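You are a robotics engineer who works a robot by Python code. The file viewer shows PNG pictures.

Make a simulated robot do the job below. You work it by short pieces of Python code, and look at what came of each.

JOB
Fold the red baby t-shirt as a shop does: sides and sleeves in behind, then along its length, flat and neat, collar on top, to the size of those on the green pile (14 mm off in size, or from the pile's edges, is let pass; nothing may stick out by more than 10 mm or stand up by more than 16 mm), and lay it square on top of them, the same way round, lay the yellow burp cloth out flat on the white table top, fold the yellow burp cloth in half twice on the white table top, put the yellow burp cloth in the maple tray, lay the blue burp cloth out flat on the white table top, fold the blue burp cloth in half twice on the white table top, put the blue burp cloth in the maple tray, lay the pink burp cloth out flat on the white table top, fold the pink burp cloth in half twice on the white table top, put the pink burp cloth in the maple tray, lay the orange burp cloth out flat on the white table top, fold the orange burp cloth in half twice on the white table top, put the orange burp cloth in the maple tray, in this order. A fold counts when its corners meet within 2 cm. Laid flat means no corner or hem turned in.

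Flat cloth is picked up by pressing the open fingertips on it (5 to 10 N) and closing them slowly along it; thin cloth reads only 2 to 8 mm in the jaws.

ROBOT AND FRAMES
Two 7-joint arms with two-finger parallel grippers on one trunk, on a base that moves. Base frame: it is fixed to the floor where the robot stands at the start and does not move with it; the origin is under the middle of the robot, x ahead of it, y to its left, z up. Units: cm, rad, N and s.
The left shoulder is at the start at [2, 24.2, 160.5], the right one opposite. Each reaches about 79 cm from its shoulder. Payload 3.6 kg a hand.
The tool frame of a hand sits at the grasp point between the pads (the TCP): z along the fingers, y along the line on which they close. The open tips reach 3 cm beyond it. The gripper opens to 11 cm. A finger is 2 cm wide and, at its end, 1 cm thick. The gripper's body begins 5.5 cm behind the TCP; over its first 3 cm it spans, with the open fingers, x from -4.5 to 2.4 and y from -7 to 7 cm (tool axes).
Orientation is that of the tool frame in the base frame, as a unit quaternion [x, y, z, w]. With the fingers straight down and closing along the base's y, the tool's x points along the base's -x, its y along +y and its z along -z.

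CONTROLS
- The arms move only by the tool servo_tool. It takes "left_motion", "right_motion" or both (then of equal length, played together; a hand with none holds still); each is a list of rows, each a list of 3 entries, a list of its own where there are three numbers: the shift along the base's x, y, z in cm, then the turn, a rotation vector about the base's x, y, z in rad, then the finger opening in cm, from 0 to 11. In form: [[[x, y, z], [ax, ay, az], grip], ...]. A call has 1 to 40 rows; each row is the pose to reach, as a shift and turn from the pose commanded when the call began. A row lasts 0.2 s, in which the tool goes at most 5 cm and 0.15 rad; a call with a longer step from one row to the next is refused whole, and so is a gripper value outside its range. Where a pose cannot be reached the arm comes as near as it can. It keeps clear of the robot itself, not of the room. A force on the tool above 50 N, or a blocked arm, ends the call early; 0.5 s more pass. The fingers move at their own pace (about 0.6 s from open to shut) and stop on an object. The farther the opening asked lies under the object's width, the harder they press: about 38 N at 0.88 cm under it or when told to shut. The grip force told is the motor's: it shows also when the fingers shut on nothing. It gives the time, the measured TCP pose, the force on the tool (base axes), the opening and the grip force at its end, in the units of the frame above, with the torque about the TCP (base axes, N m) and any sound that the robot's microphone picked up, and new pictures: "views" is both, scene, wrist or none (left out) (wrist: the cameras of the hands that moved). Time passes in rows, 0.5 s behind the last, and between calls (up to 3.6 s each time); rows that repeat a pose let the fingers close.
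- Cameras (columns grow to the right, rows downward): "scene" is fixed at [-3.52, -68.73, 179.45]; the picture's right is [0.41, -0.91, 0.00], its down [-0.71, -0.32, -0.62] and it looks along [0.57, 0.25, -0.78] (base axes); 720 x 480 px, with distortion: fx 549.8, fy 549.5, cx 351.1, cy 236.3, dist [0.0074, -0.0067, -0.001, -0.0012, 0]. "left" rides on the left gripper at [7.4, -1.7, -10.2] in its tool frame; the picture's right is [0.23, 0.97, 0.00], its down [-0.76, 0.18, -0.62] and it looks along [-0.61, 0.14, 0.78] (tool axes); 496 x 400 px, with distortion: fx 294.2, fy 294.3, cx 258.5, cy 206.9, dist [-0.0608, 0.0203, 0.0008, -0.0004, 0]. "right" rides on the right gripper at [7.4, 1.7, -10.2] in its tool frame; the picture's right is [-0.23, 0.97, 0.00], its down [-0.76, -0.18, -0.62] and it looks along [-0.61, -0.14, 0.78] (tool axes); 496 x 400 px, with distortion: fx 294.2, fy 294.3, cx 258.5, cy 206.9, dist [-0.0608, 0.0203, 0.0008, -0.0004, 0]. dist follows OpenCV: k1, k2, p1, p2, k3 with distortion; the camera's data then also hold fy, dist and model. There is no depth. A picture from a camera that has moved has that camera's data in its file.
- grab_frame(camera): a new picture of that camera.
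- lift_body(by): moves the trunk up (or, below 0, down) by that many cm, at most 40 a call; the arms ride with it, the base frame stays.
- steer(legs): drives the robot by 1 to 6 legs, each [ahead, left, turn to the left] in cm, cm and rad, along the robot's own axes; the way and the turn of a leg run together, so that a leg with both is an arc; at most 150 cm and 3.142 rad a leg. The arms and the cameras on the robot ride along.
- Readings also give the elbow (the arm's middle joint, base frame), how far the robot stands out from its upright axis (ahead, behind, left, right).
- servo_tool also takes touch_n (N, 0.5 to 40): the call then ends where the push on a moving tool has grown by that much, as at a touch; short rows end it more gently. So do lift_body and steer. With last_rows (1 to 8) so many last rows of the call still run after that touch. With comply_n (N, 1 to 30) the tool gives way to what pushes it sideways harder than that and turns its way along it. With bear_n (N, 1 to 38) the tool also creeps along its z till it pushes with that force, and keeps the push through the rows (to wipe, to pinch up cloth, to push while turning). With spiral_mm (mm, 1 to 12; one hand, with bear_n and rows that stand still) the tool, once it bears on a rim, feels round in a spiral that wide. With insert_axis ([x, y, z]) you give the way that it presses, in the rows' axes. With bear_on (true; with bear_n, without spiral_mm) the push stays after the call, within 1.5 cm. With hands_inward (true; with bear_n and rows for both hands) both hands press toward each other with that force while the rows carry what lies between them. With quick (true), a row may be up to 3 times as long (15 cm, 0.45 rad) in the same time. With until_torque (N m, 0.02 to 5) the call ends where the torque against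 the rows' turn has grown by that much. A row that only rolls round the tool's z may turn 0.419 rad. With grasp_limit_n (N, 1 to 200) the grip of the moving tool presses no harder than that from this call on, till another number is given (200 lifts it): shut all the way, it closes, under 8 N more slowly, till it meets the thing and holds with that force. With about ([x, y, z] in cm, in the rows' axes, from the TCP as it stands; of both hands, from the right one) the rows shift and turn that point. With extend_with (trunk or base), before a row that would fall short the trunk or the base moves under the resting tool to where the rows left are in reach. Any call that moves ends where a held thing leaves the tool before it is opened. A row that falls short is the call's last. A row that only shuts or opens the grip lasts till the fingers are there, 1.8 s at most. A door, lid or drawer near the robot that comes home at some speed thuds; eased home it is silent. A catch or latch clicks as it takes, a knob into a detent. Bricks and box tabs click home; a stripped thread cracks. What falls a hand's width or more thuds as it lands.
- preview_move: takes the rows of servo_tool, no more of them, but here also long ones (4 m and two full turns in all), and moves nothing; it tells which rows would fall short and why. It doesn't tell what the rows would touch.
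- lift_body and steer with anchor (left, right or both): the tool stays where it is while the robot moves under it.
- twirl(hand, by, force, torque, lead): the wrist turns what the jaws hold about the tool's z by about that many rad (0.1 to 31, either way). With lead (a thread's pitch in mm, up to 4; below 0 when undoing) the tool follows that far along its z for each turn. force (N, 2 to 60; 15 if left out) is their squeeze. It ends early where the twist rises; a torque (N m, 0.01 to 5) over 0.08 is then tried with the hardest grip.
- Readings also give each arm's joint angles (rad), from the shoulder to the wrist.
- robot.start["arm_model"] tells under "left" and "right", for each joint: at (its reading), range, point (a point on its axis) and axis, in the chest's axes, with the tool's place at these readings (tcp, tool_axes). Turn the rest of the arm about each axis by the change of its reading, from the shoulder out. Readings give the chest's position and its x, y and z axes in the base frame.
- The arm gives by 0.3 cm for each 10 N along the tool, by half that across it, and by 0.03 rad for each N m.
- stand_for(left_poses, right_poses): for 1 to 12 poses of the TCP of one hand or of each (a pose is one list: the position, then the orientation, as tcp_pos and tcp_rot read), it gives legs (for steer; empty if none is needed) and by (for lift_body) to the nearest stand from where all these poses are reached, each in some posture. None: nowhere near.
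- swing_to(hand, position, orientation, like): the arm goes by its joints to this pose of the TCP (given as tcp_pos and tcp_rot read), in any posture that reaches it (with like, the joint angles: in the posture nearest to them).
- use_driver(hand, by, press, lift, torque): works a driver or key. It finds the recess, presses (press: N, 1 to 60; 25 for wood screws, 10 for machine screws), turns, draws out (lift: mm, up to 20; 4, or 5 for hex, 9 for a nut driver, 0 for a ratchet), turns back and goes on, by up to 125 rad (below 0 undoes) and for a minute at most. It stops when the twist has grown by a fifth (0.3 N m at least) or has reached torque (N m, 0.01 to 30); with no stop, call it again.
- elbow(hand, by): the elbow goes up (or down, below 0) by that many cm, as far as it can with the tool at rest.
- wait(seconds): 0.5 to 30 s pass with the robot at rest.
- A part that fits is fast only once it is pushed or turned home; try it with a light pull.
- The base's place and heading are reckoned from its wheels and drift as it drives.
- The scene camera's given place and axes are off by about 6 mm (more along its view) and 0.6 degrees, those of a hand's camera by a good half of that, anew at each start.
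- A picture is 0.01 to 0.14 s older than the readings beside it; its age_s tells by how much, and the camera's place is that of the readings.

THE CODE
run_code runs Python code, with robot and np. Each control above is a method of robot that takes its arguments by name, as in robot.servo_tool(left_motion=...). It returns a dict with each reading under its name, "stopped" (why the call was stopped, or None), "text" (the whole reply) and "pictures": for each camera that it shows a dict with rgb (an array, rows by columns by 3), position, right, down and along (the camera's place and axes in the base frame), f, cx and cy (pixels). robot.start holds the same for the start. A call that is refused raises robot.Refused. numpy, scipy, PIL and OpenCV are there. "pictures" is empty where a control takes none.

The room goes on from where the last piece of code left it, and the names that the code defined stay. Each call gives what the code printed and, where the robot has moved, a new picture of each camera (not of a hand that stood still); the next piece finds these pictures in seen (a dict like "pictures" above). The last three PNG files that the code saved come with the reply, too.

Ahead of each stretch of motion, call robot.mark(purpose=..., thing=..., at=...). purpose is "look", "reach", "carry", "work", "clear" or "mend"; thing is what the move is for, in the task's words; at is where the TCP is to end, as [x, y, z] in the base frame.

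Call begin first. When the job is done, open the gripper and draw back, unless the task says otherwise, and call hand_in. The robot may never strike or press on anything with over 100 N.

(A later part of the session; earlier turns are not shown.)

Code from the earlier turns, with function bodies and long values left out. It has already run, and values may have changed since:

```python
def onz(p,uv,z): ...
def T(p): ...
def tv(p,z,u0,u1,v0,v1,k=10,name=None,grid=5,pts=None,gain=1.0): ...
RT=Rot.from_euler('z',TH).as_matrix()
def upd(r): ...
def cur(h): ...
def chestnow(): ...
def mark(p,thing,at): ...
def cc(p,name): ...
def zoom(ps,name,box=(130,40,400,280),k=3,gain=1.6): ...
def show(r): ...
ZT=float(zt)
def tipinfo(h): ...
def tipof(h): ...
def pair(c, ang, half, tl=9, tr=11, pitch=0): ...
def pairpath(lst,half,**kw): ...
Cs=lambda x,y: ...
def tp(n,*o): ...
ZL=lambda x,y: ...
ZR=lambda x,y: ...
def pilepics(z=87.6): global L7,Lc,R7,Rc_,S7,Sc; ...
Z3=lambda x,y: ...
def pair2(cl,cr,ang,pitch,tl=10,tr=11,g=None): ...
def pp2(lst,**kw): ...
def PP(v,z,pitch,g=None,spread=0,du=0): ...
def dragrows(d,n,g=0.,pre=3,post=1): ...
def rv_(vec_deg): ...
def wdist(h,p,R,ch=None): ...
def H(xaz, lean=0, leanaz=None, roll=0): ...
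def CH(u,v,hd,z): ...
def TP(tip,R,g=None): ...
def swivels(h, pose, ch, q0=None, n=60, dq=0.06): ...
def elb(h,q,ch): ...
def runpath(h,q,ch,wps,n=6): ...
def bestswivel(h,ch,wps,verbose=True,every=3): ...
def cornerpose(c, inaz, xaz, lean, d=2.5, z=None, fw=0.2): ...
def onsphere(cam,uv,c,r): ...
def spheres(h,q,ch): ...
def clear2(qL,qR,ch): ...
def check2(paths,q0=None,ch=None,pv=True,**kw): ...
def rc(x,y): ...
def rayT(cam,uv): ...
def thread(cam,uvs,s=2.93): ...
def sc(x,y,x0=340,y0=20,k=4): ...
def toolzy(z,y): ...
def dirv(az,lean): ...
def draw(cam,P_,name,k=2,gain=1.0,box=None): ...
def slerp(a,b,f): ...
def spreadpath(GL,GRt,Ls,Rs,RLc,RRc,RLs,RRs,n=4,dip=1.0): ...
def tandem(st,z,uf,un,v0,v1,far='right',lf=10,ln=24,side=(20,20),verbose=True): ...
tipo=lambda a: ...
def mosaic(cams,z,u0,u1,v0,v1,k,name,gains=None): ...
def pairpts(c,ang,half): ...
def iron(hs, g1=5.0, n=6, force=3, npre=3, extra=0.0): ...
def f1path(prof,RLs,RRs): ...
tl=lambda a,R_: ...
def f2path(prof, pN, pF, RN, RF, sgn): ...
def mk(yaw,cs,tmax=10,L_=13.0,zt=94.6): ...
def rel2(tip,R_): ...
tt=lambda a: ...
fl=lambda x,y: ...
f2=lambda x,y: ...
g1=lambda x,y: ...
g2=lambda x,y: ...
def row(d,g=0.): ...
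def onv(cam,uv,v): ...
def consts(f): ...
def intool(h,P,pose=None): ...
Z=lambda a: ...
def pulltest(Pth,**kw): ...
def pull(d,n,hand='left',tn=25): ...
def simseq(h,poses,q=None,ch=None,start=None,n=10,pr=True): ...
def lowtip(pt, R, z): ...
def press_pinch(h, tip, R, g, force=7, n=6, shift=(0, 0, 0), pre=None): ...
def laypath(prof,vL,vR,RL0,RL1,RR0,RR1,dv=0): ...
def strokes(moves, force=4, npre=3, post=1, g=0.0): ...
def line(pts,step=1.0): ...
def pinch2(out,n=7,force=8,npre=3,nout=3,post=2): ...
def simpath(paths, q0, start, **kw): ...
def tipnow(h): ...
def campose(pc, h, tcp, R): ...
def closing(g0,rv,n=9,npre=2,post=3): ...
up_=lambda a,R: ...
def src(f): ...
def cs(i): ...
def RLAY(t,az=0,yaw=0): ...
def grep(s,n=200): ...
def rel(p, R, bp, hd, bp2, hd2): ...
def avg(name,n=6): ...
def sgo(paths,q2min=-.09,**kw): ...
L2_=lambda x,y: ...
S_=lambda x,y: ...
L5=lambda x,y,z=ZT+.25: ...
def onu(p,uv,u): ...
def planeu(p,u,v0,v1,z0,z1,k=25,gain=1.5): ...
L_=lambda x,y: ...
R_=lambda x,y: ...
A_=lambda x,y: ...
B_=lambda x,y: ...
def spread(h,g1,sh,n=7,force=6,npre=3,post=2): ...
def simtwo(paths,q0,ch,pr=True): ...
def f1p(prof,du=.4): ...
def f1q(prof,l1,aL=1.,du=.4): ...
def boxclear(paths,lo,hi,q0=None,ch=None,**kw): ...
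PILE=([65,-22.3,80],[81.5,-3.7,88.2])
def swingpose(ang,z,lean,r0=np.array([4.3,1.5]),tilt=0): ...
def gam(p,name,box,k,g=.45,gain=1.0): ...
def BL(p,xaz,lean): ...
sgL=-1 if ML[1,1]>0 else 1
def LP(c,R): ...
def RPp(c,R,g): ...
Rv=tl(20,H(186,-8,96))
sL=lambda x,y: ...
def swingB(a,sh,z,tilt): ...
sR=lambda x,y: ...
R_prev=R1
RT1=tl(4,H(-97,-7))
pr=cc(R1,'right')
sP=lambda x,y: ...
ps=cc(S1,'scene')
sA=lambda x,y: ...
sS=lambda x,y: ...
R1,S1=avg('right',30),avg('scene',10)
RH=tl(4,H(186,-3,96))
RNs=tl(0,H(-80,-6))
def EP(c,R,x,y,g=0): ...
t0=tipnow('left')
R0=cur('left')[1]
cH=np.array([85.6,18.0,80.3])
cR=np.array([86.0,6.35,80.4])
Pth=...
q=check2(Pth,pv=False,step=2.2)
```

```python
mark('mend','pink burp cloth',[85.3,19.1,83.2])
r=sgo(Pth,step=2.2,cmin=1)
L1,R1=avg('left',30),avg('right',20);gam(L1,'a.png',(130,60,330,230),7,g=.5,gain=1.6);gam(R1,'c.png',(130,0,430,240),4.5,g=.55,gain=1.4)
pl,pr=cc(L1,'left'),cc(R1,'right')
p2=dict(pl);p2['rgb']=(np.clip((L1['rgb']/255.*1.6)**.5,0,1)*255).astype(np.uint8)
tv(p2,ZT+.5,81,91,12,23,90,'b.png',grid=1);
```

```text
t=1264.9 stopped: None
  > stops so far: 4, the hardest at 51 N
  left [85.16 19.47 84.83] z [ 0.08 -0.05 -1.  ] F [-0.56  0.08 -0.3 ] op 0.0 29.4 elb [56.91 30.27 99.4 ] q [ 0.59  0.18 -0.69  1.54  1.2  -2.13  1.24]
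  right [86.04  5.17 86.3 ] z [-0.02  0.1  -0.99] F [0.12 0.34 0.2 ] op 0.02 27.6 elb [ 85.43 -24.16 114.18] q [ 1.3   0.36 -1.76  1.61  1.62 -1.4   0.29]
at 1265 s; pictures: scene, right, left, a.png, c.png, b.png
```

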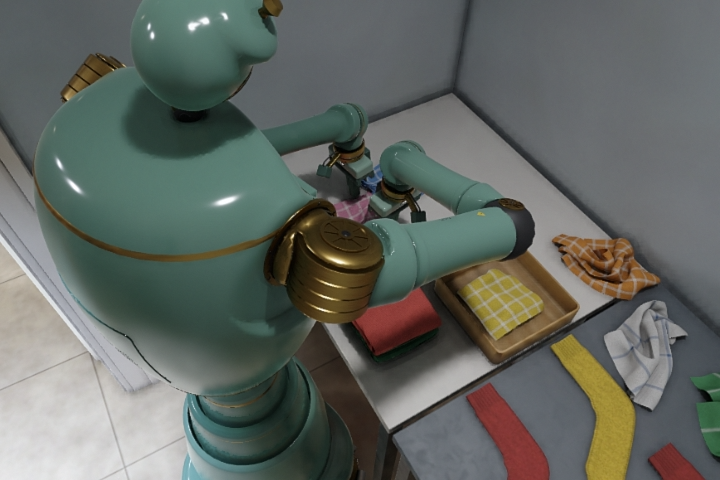

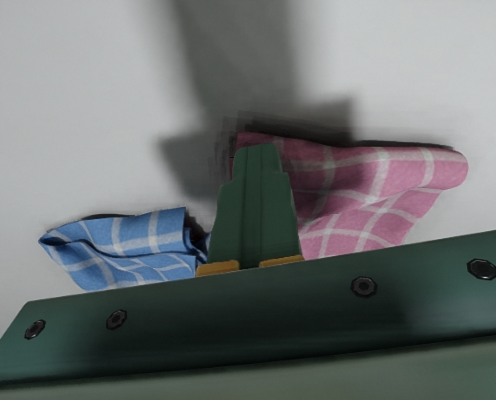

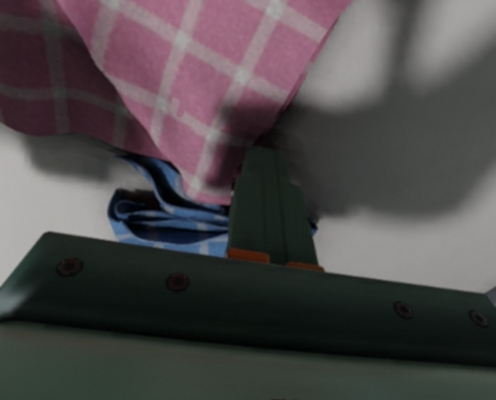

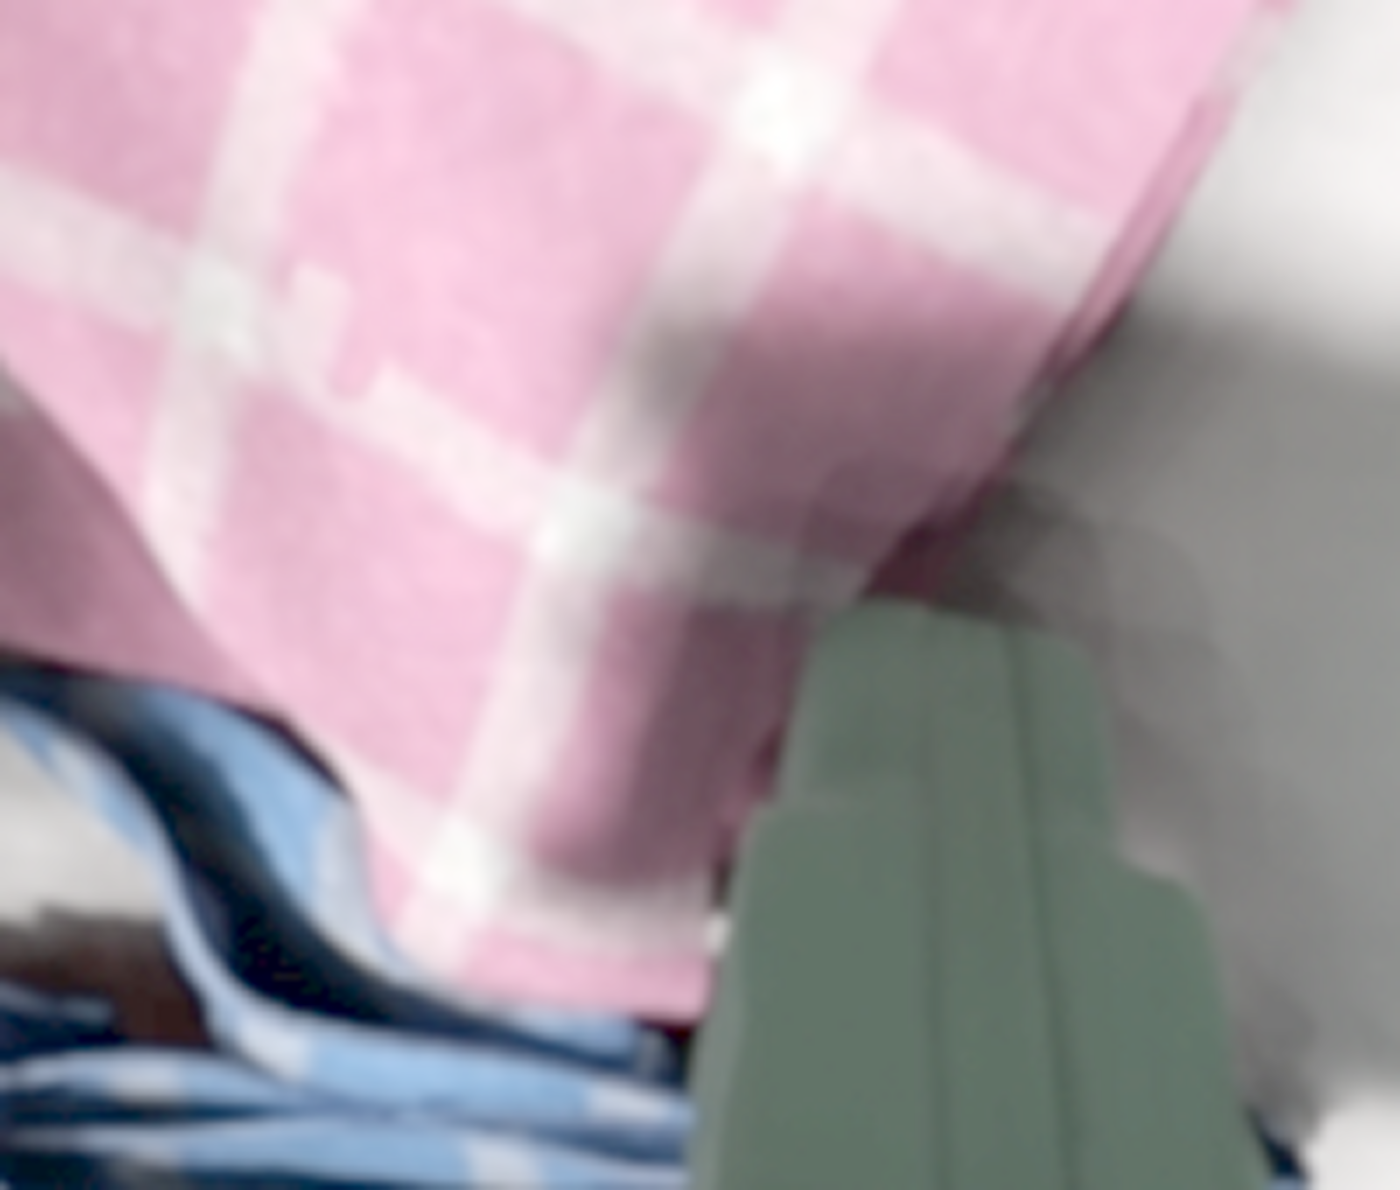

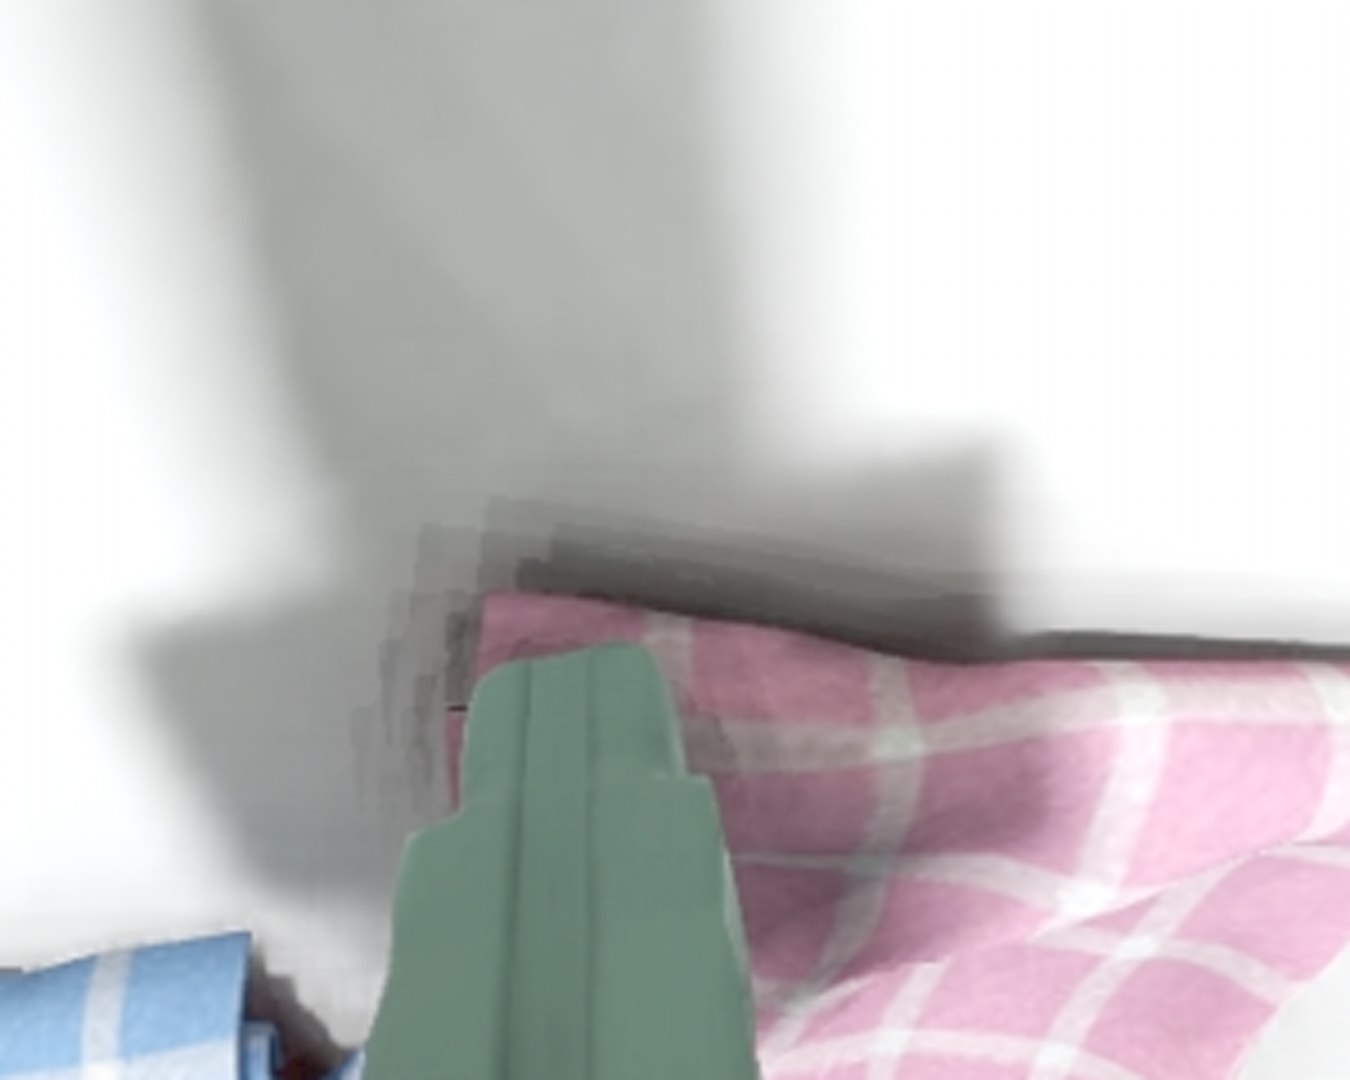

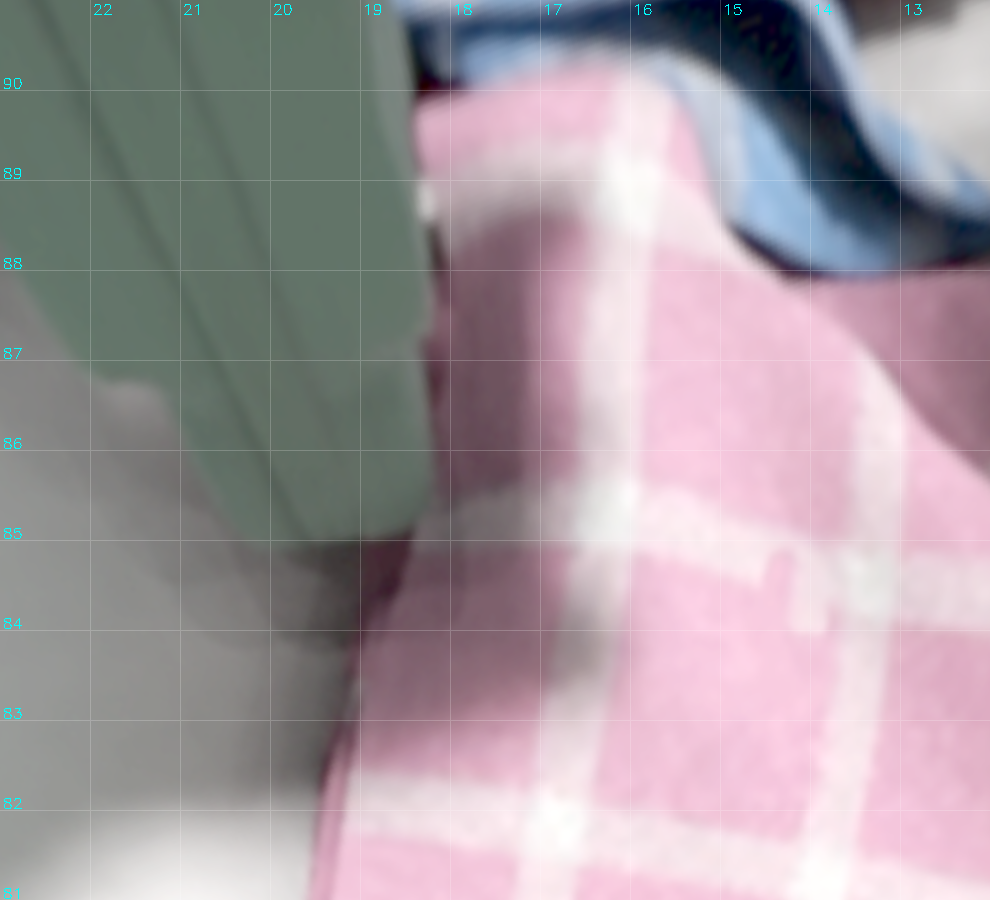

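```python
mark('work','pink burp cloth',[86.3,6.8,83.3])
Pth={'left':[EP(cH+[0,.1,.7],RH,0,sgL),EP(cH+[0,.05,.0],RH,0,sgL)],'right':[EP(cR+[0,0,1.4],RNs,-1,0),EP(cR+[0,0,.2],RNs,-1,0)]}
r=sgo(Pth,step=.8,cmin=1,quiet=True);print(T(r['left_force']).round(1),T(r['right_force']).round(1))
d=line([[.1,1.7,0]],.25)
r=upd(robot.servo_tool(left_motion=[row([0,0,0])]*(len(d)+3),right_motion=[row([0,0,0])]*3+[row(x) for x in d],bear_n=4,views='none'));show(r)
L1,R1=avg('left',20),avg('right',20);gam(L1,'a.png',(60,40,330,230),5,g=.5,gain=1.6);gam(R1,'c.png',(130,40,480,240),4,g=.55,gain=1.4)
```

```text
[ 1.2 -0.5  4.1] [-0.5  0.6 -0.3]
t=1268.9 stopped: None
  > stops so far: 4, the hardest at 51 N
  left [85.23 19.24 83.34] z [ 0.07 -0.05 -1.  ] F [ 0.06 -0.08  3.9 ] op 0.0 30.1 elb [56.67 30.09 99.12] q [ 0.59  0.17 -0.71  1.48  1.16 -2.06  1.19]
  right [86.48  6.71 83.18] z [-0.02  0.1  -0.99] F [ 0.23 -0.82  4.  ] op 0.02 27.0 elb [ 84.26 -22.19 112.07] q [ 1.24  0.29 -1.75  1.47  1.57 -1.35  0.21]
at 1269 s; pictures: scene, right, left, a.png, c.png
```

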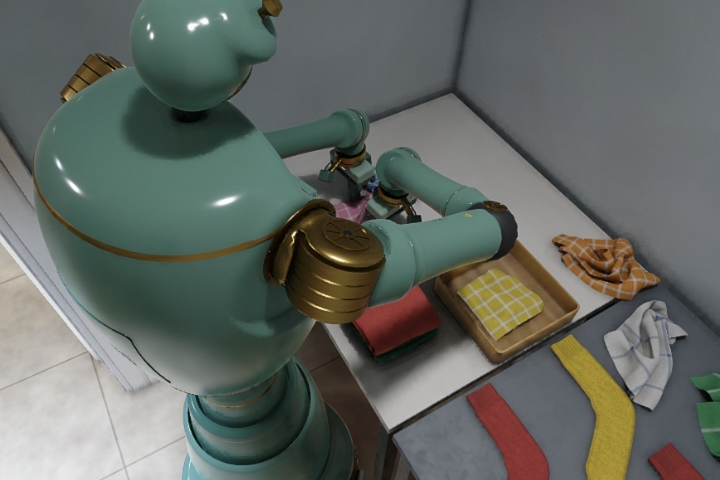

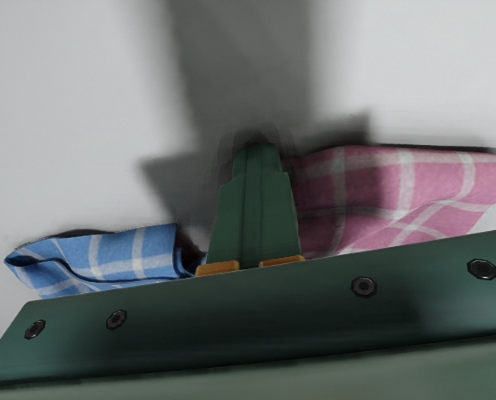

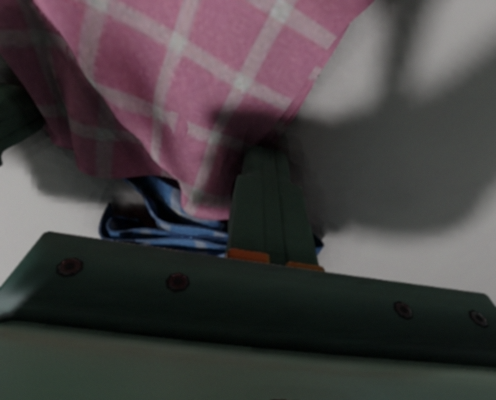

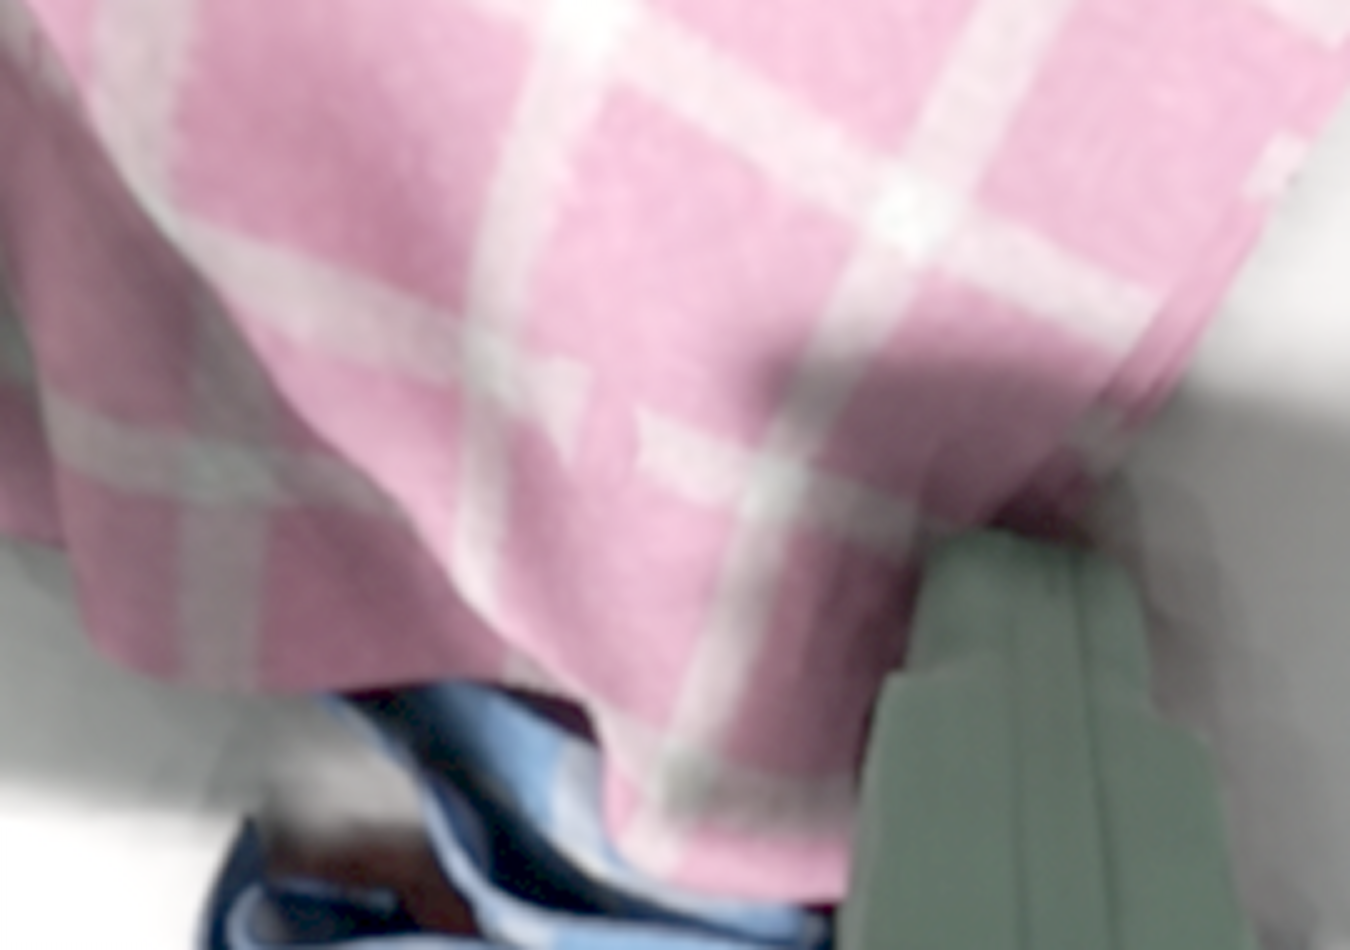

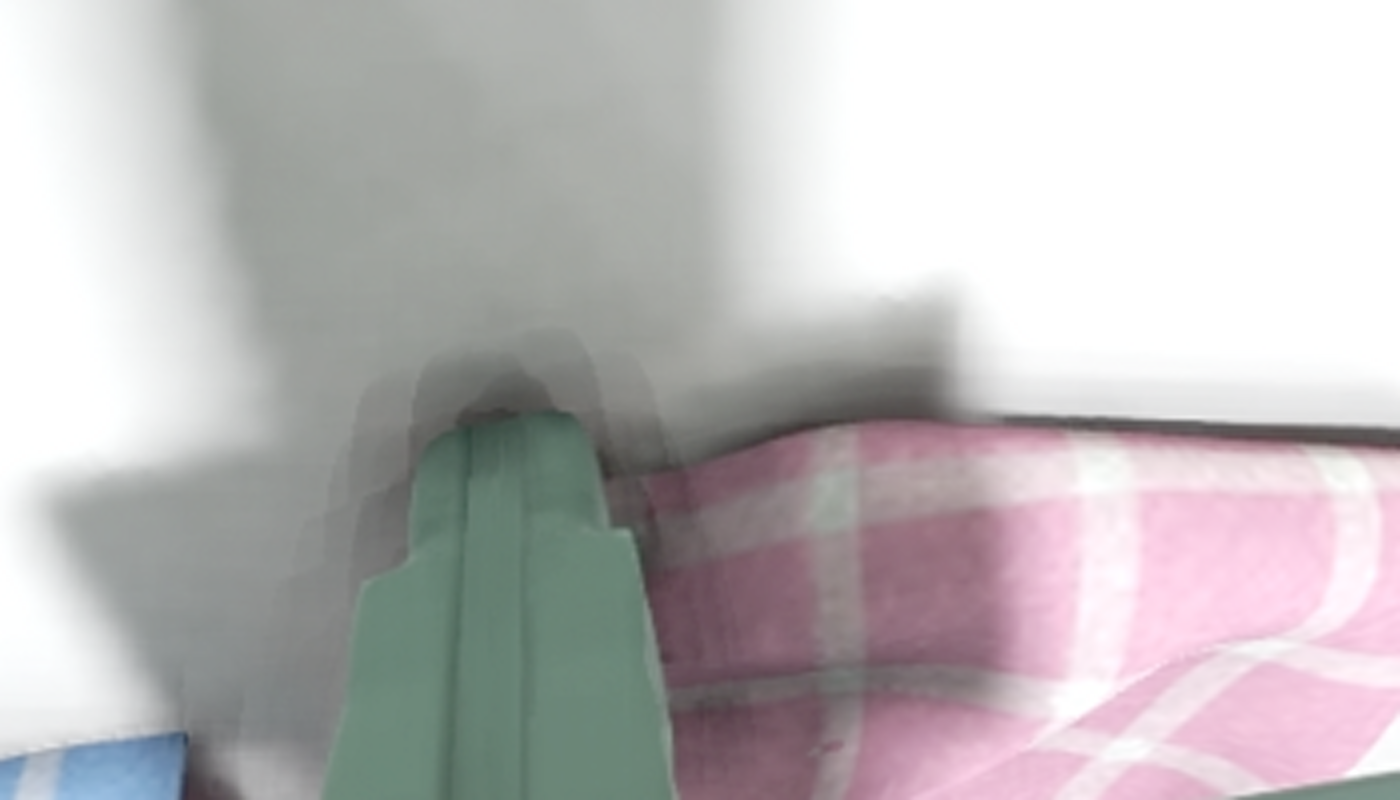

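```python
mark('clear','pink burp cloth',[94,2,89])
tr=tipnow('right');t0=tipnow('left');RO3=H(-58,-24)
Pth={'right':[TP(tr+[0,-.1,1.2],RNs,0),TP(tr+[.3,-1.2,3.5],RNs,2),TP([90.5,4,86],slerp(RNs,RO3,.5),7),TP([94,4.2,86],RO3,10)],
     'left':[TP(t0,RH,0),TP(t0,RH,0),TP(t0+[0,.7,2],slerp(RH,Rv,.2),0),TP([86.3,21.8,85],tl(16,H(186,-8,96)),0)]}
check2(Pth,pv=False,step=1.6)
r=sgo(Pth,step=1.6,cmin=1)
L1,R1,S1=avg('left',40),avg('right',30),avg('scene',16);gam(L1,'b.png',(140,50,280,160),10,g=.45,gain=1.7);gam(R1,'a.png',(220,90,390,230),8,g=.55,gain=1.3);zoom([S1],'c.png',box=(325,160,405,235),k=12,gain=1.8)
```

```text
left q_end [ 0.52  0.31 -0.61  1.74  1.16 -1.92  1.08] elb [53.3 33.7 99. ] | arm max v 39.7, elbow min z 99.0, q2min 0.17 q4min 1.49 q6 -2.07..-1.92 err 0.0
  right q_end [ 1.23  0.46 -1.49  1.28  1.99 -1.34 -0.73] elb [ 84.6 -27.6 113.4] | arm max v 11.5, elbow min z 112.7, q2min 0.29 q4min 1.28 q6 -1.40..-1.32 err 0.0
  clearance 1.4 (13, 15) row 0
t=1271.4 stopped: None
  > stops so far: 4, the hardest at 51 N
  left [85.5  22.11 87.69] z [ 0.28 -0.14 -0.95] F [ 0.2 -0.1  0. ] op 0.0 29.3 elb [53.12 33.69 99.07] q [ 0.52  0.31 -0.61  1.73  1.16 -1.91  1.08]
  right [94.48  3.21 88.78] z [-0.22  0.35 -0.91] F [0.38 0.16 0.2 ] op 9.96 0.2 elb [ 84.6  -27.7  113.32] q [ 1.22  0.47 -1.48  1.29  1.99 -1.35 -0.73]
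at 1271 s; pictures: scene, right, left, b.png, a.png, c.png
```

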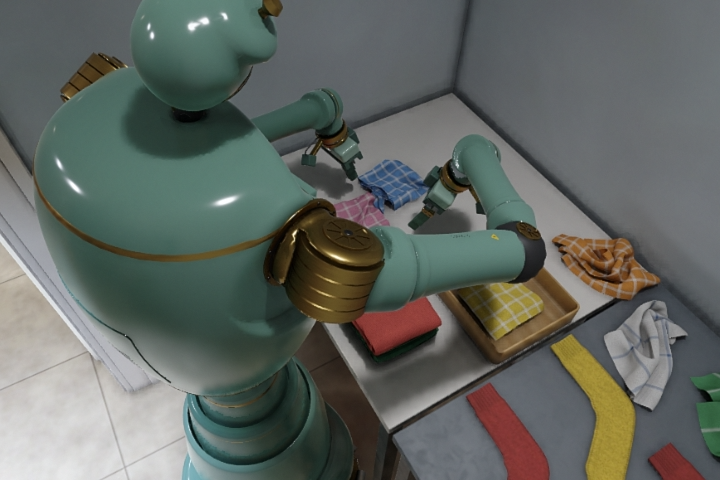

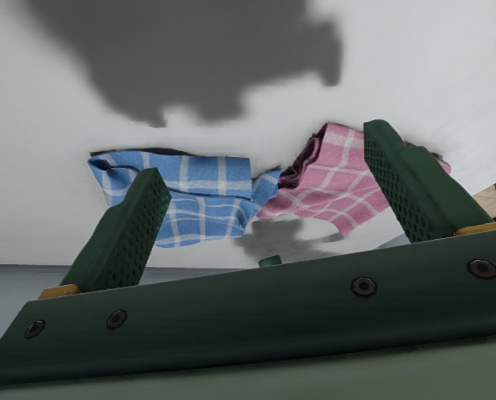

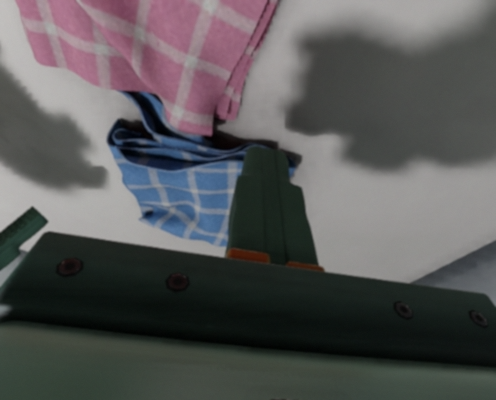

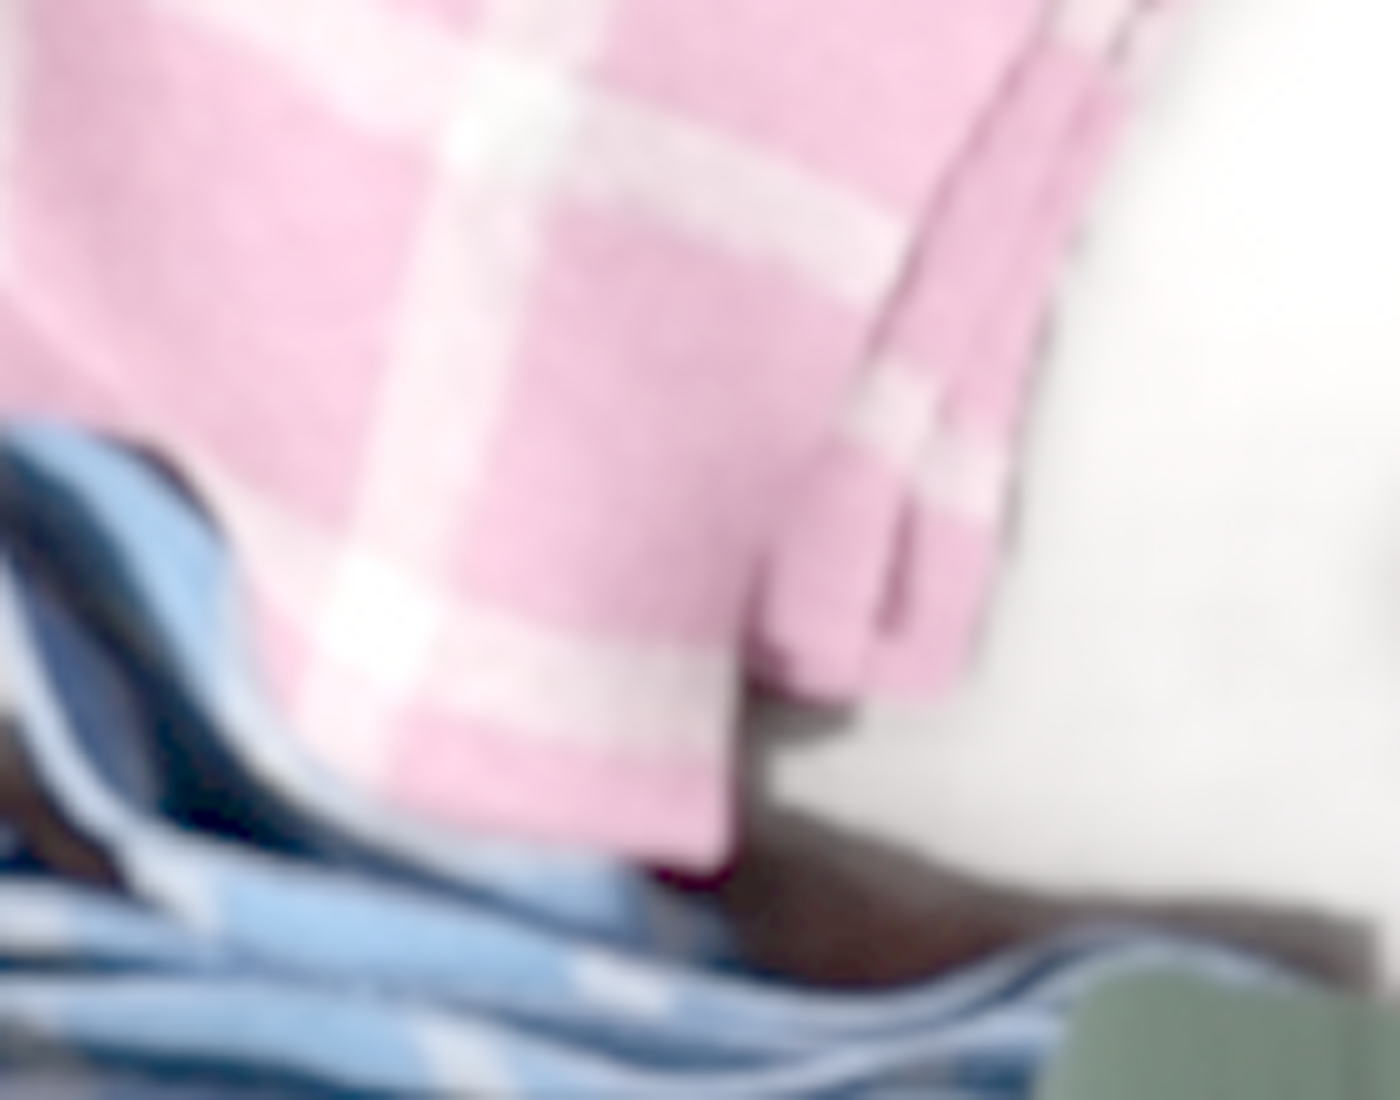

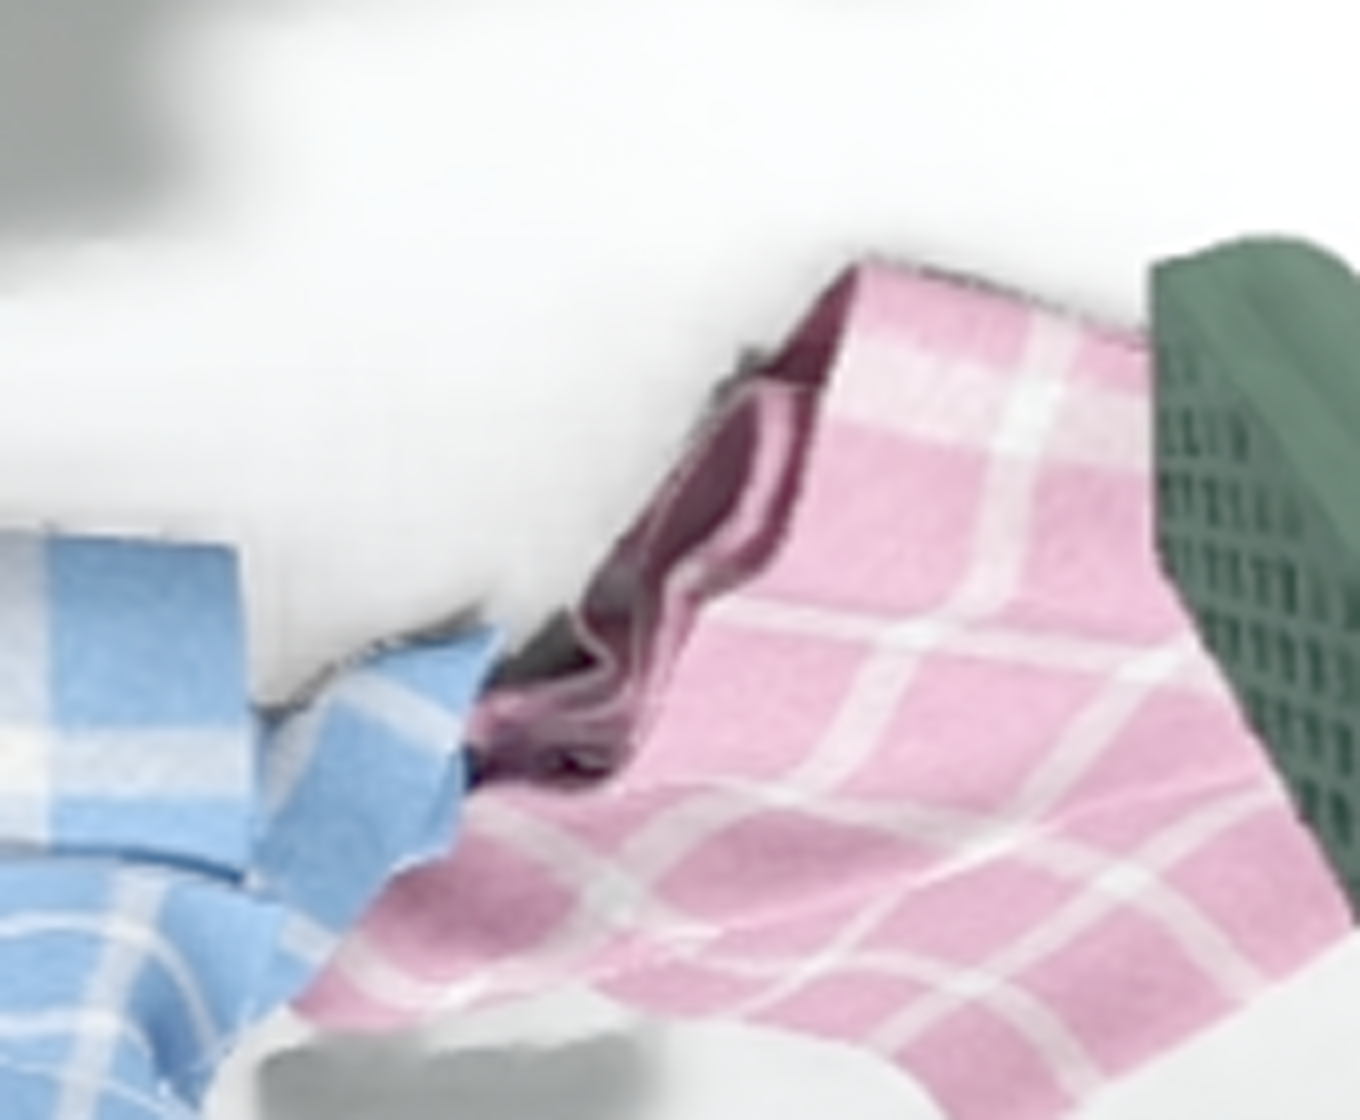

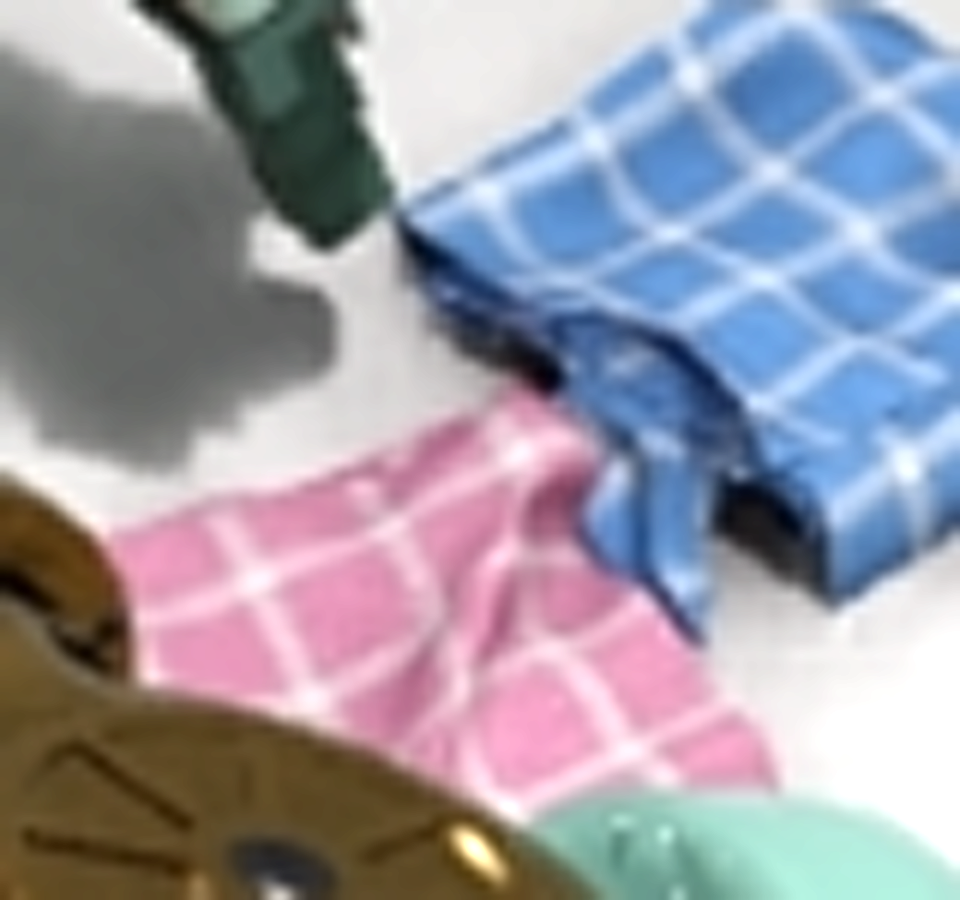

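```python
ps,pl,pr=cc(S1,'scene'),cc(L1,'left'),cc(R1,'right')
sL=lambda x,y:(140+x/10,50+y/10);sR=lambda x,y:(220+x/8,90+y/8);sS=lambda x,y:(325+x/12,160+y/12)
for n,uv,z in[('R',sL(958,692),80.2),('L',sL(862,698),80.7),('top',sL(722,868),81.2),('top',sL(722,868),81.8)]: print(n,T(onz(pl,uv,z)).round(2))
tp('last X',(pl,sL(375,615)),(ps,sS(518,452)),(pr,sR(450,995)))
tp('top tip',(pl,sL(722,868)),(ps,sS(515,388)))
tp('blue corner',(ps,sS(700,640)),(pr,sR(503,625)))
for n,uv,z in[('bottom hem',sR(578,612),80.15),('bottom hem',sR(480,700),80.15),('bottom stripe',sR(485,715),80.15),('nose',sR(860,265),80.15)]: print(n,T(onz(pr,uv,z)).round(2))
R2=avg('right',60); gam(R2,'a.png',(265,150,315,205),22,g=.4,gain=1.5)
```

```text
R [87.99 19.43 80.2 ]
L [87.91 18.91 80.7 ]
top [89.22 18.37 81.2 ]
top [88.66 18.47 81.8 ]
last X [87.17 16.34 82.31] [0.1, 0.25, 0.17]
top tip [88.4  18.38 81.67] [0.3, 0.3]
blue corner [88.41 11.59 80.44] [0.08, 0.08]
bottom hem [87.47 11.67 80.15]
bottom hem [87.84 13.49 80.15]
bottom stripe [87.66 13.77 80.15]
nose [87.25  6.17 80.15]
at 1271 s; pictures: a.png
```

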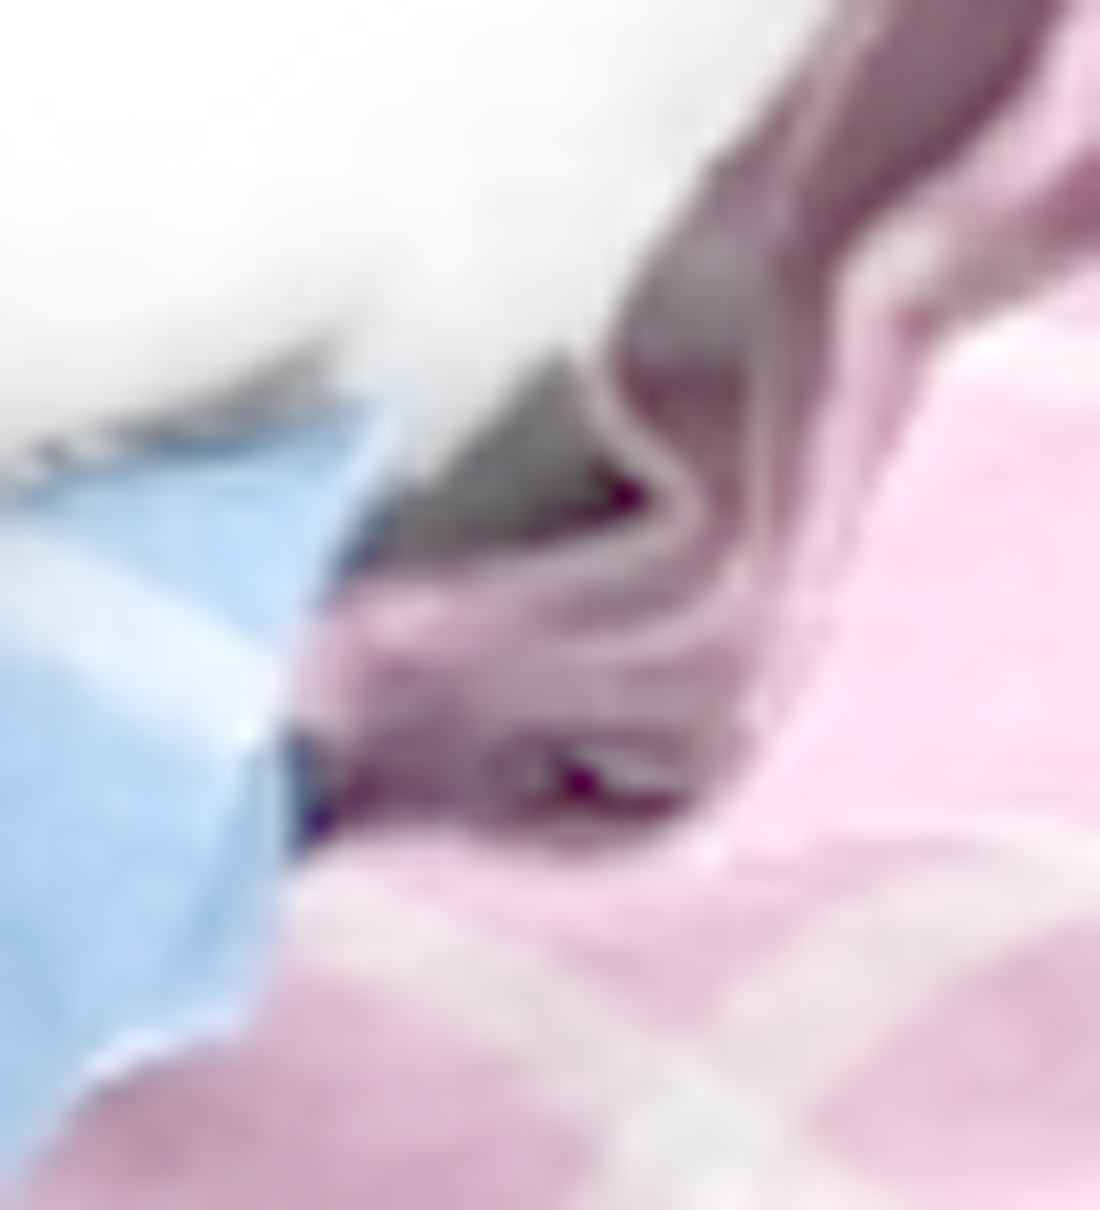

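```python
mark('mend','blue burp cloth',[92.5,24,84])
RD=tl(10,H(186,0))
Pth={'left':[TP([90,21.8,85],slerp(cur('left')[1],RD,.6),0),TP([92.4,21.5,83.6],RD,0),TP([92.6,21.5,81.1],RD,0)]}
r=sgo(Pth,step=1.8,cmin=1,quiet=True)
rw=[row([0,0,0])]*3+[row(d) for d in line([[.5,2.7,0]],.4)]
r=upd(robot.servo_tool(left_motion=rw,bear_n=4,views='none'));show(r)
R1,S1=avg('right',30),avg('scene',16);gam(R1,'a.png',(220,110,370,230),9,g=.5,gain=1.3);zoom([S1],'c.png',box=(325,160,405,235),k=12,gain=1.8)
```

```text
t=1275.8 stopped: None
  > stops so far: 4, the hardest at 51 N
  left [92.84 24.26 83.59] z [ 0.17 -0.01 -0.98] F [-0.36 -0.52  3.3 ] op 0.0 29.3 elb [ 61.35  30.21 102.58] q [ 0.77  0.14 -0.7   1.17  1.02 -1.77  0.92]
  right [94.45  3.2  88.79] z [-0.22  0.35 -0.91] F [0.56 0.42 0.7 ] op 9.96 0.1 elb [ 84.6  -27.7  113.32] q [ 1.22  0.47 -1.48  1.29  1.99 -1.35 -0.73]
at 1276 s; pictures: scene, left, a.png, c.png
```

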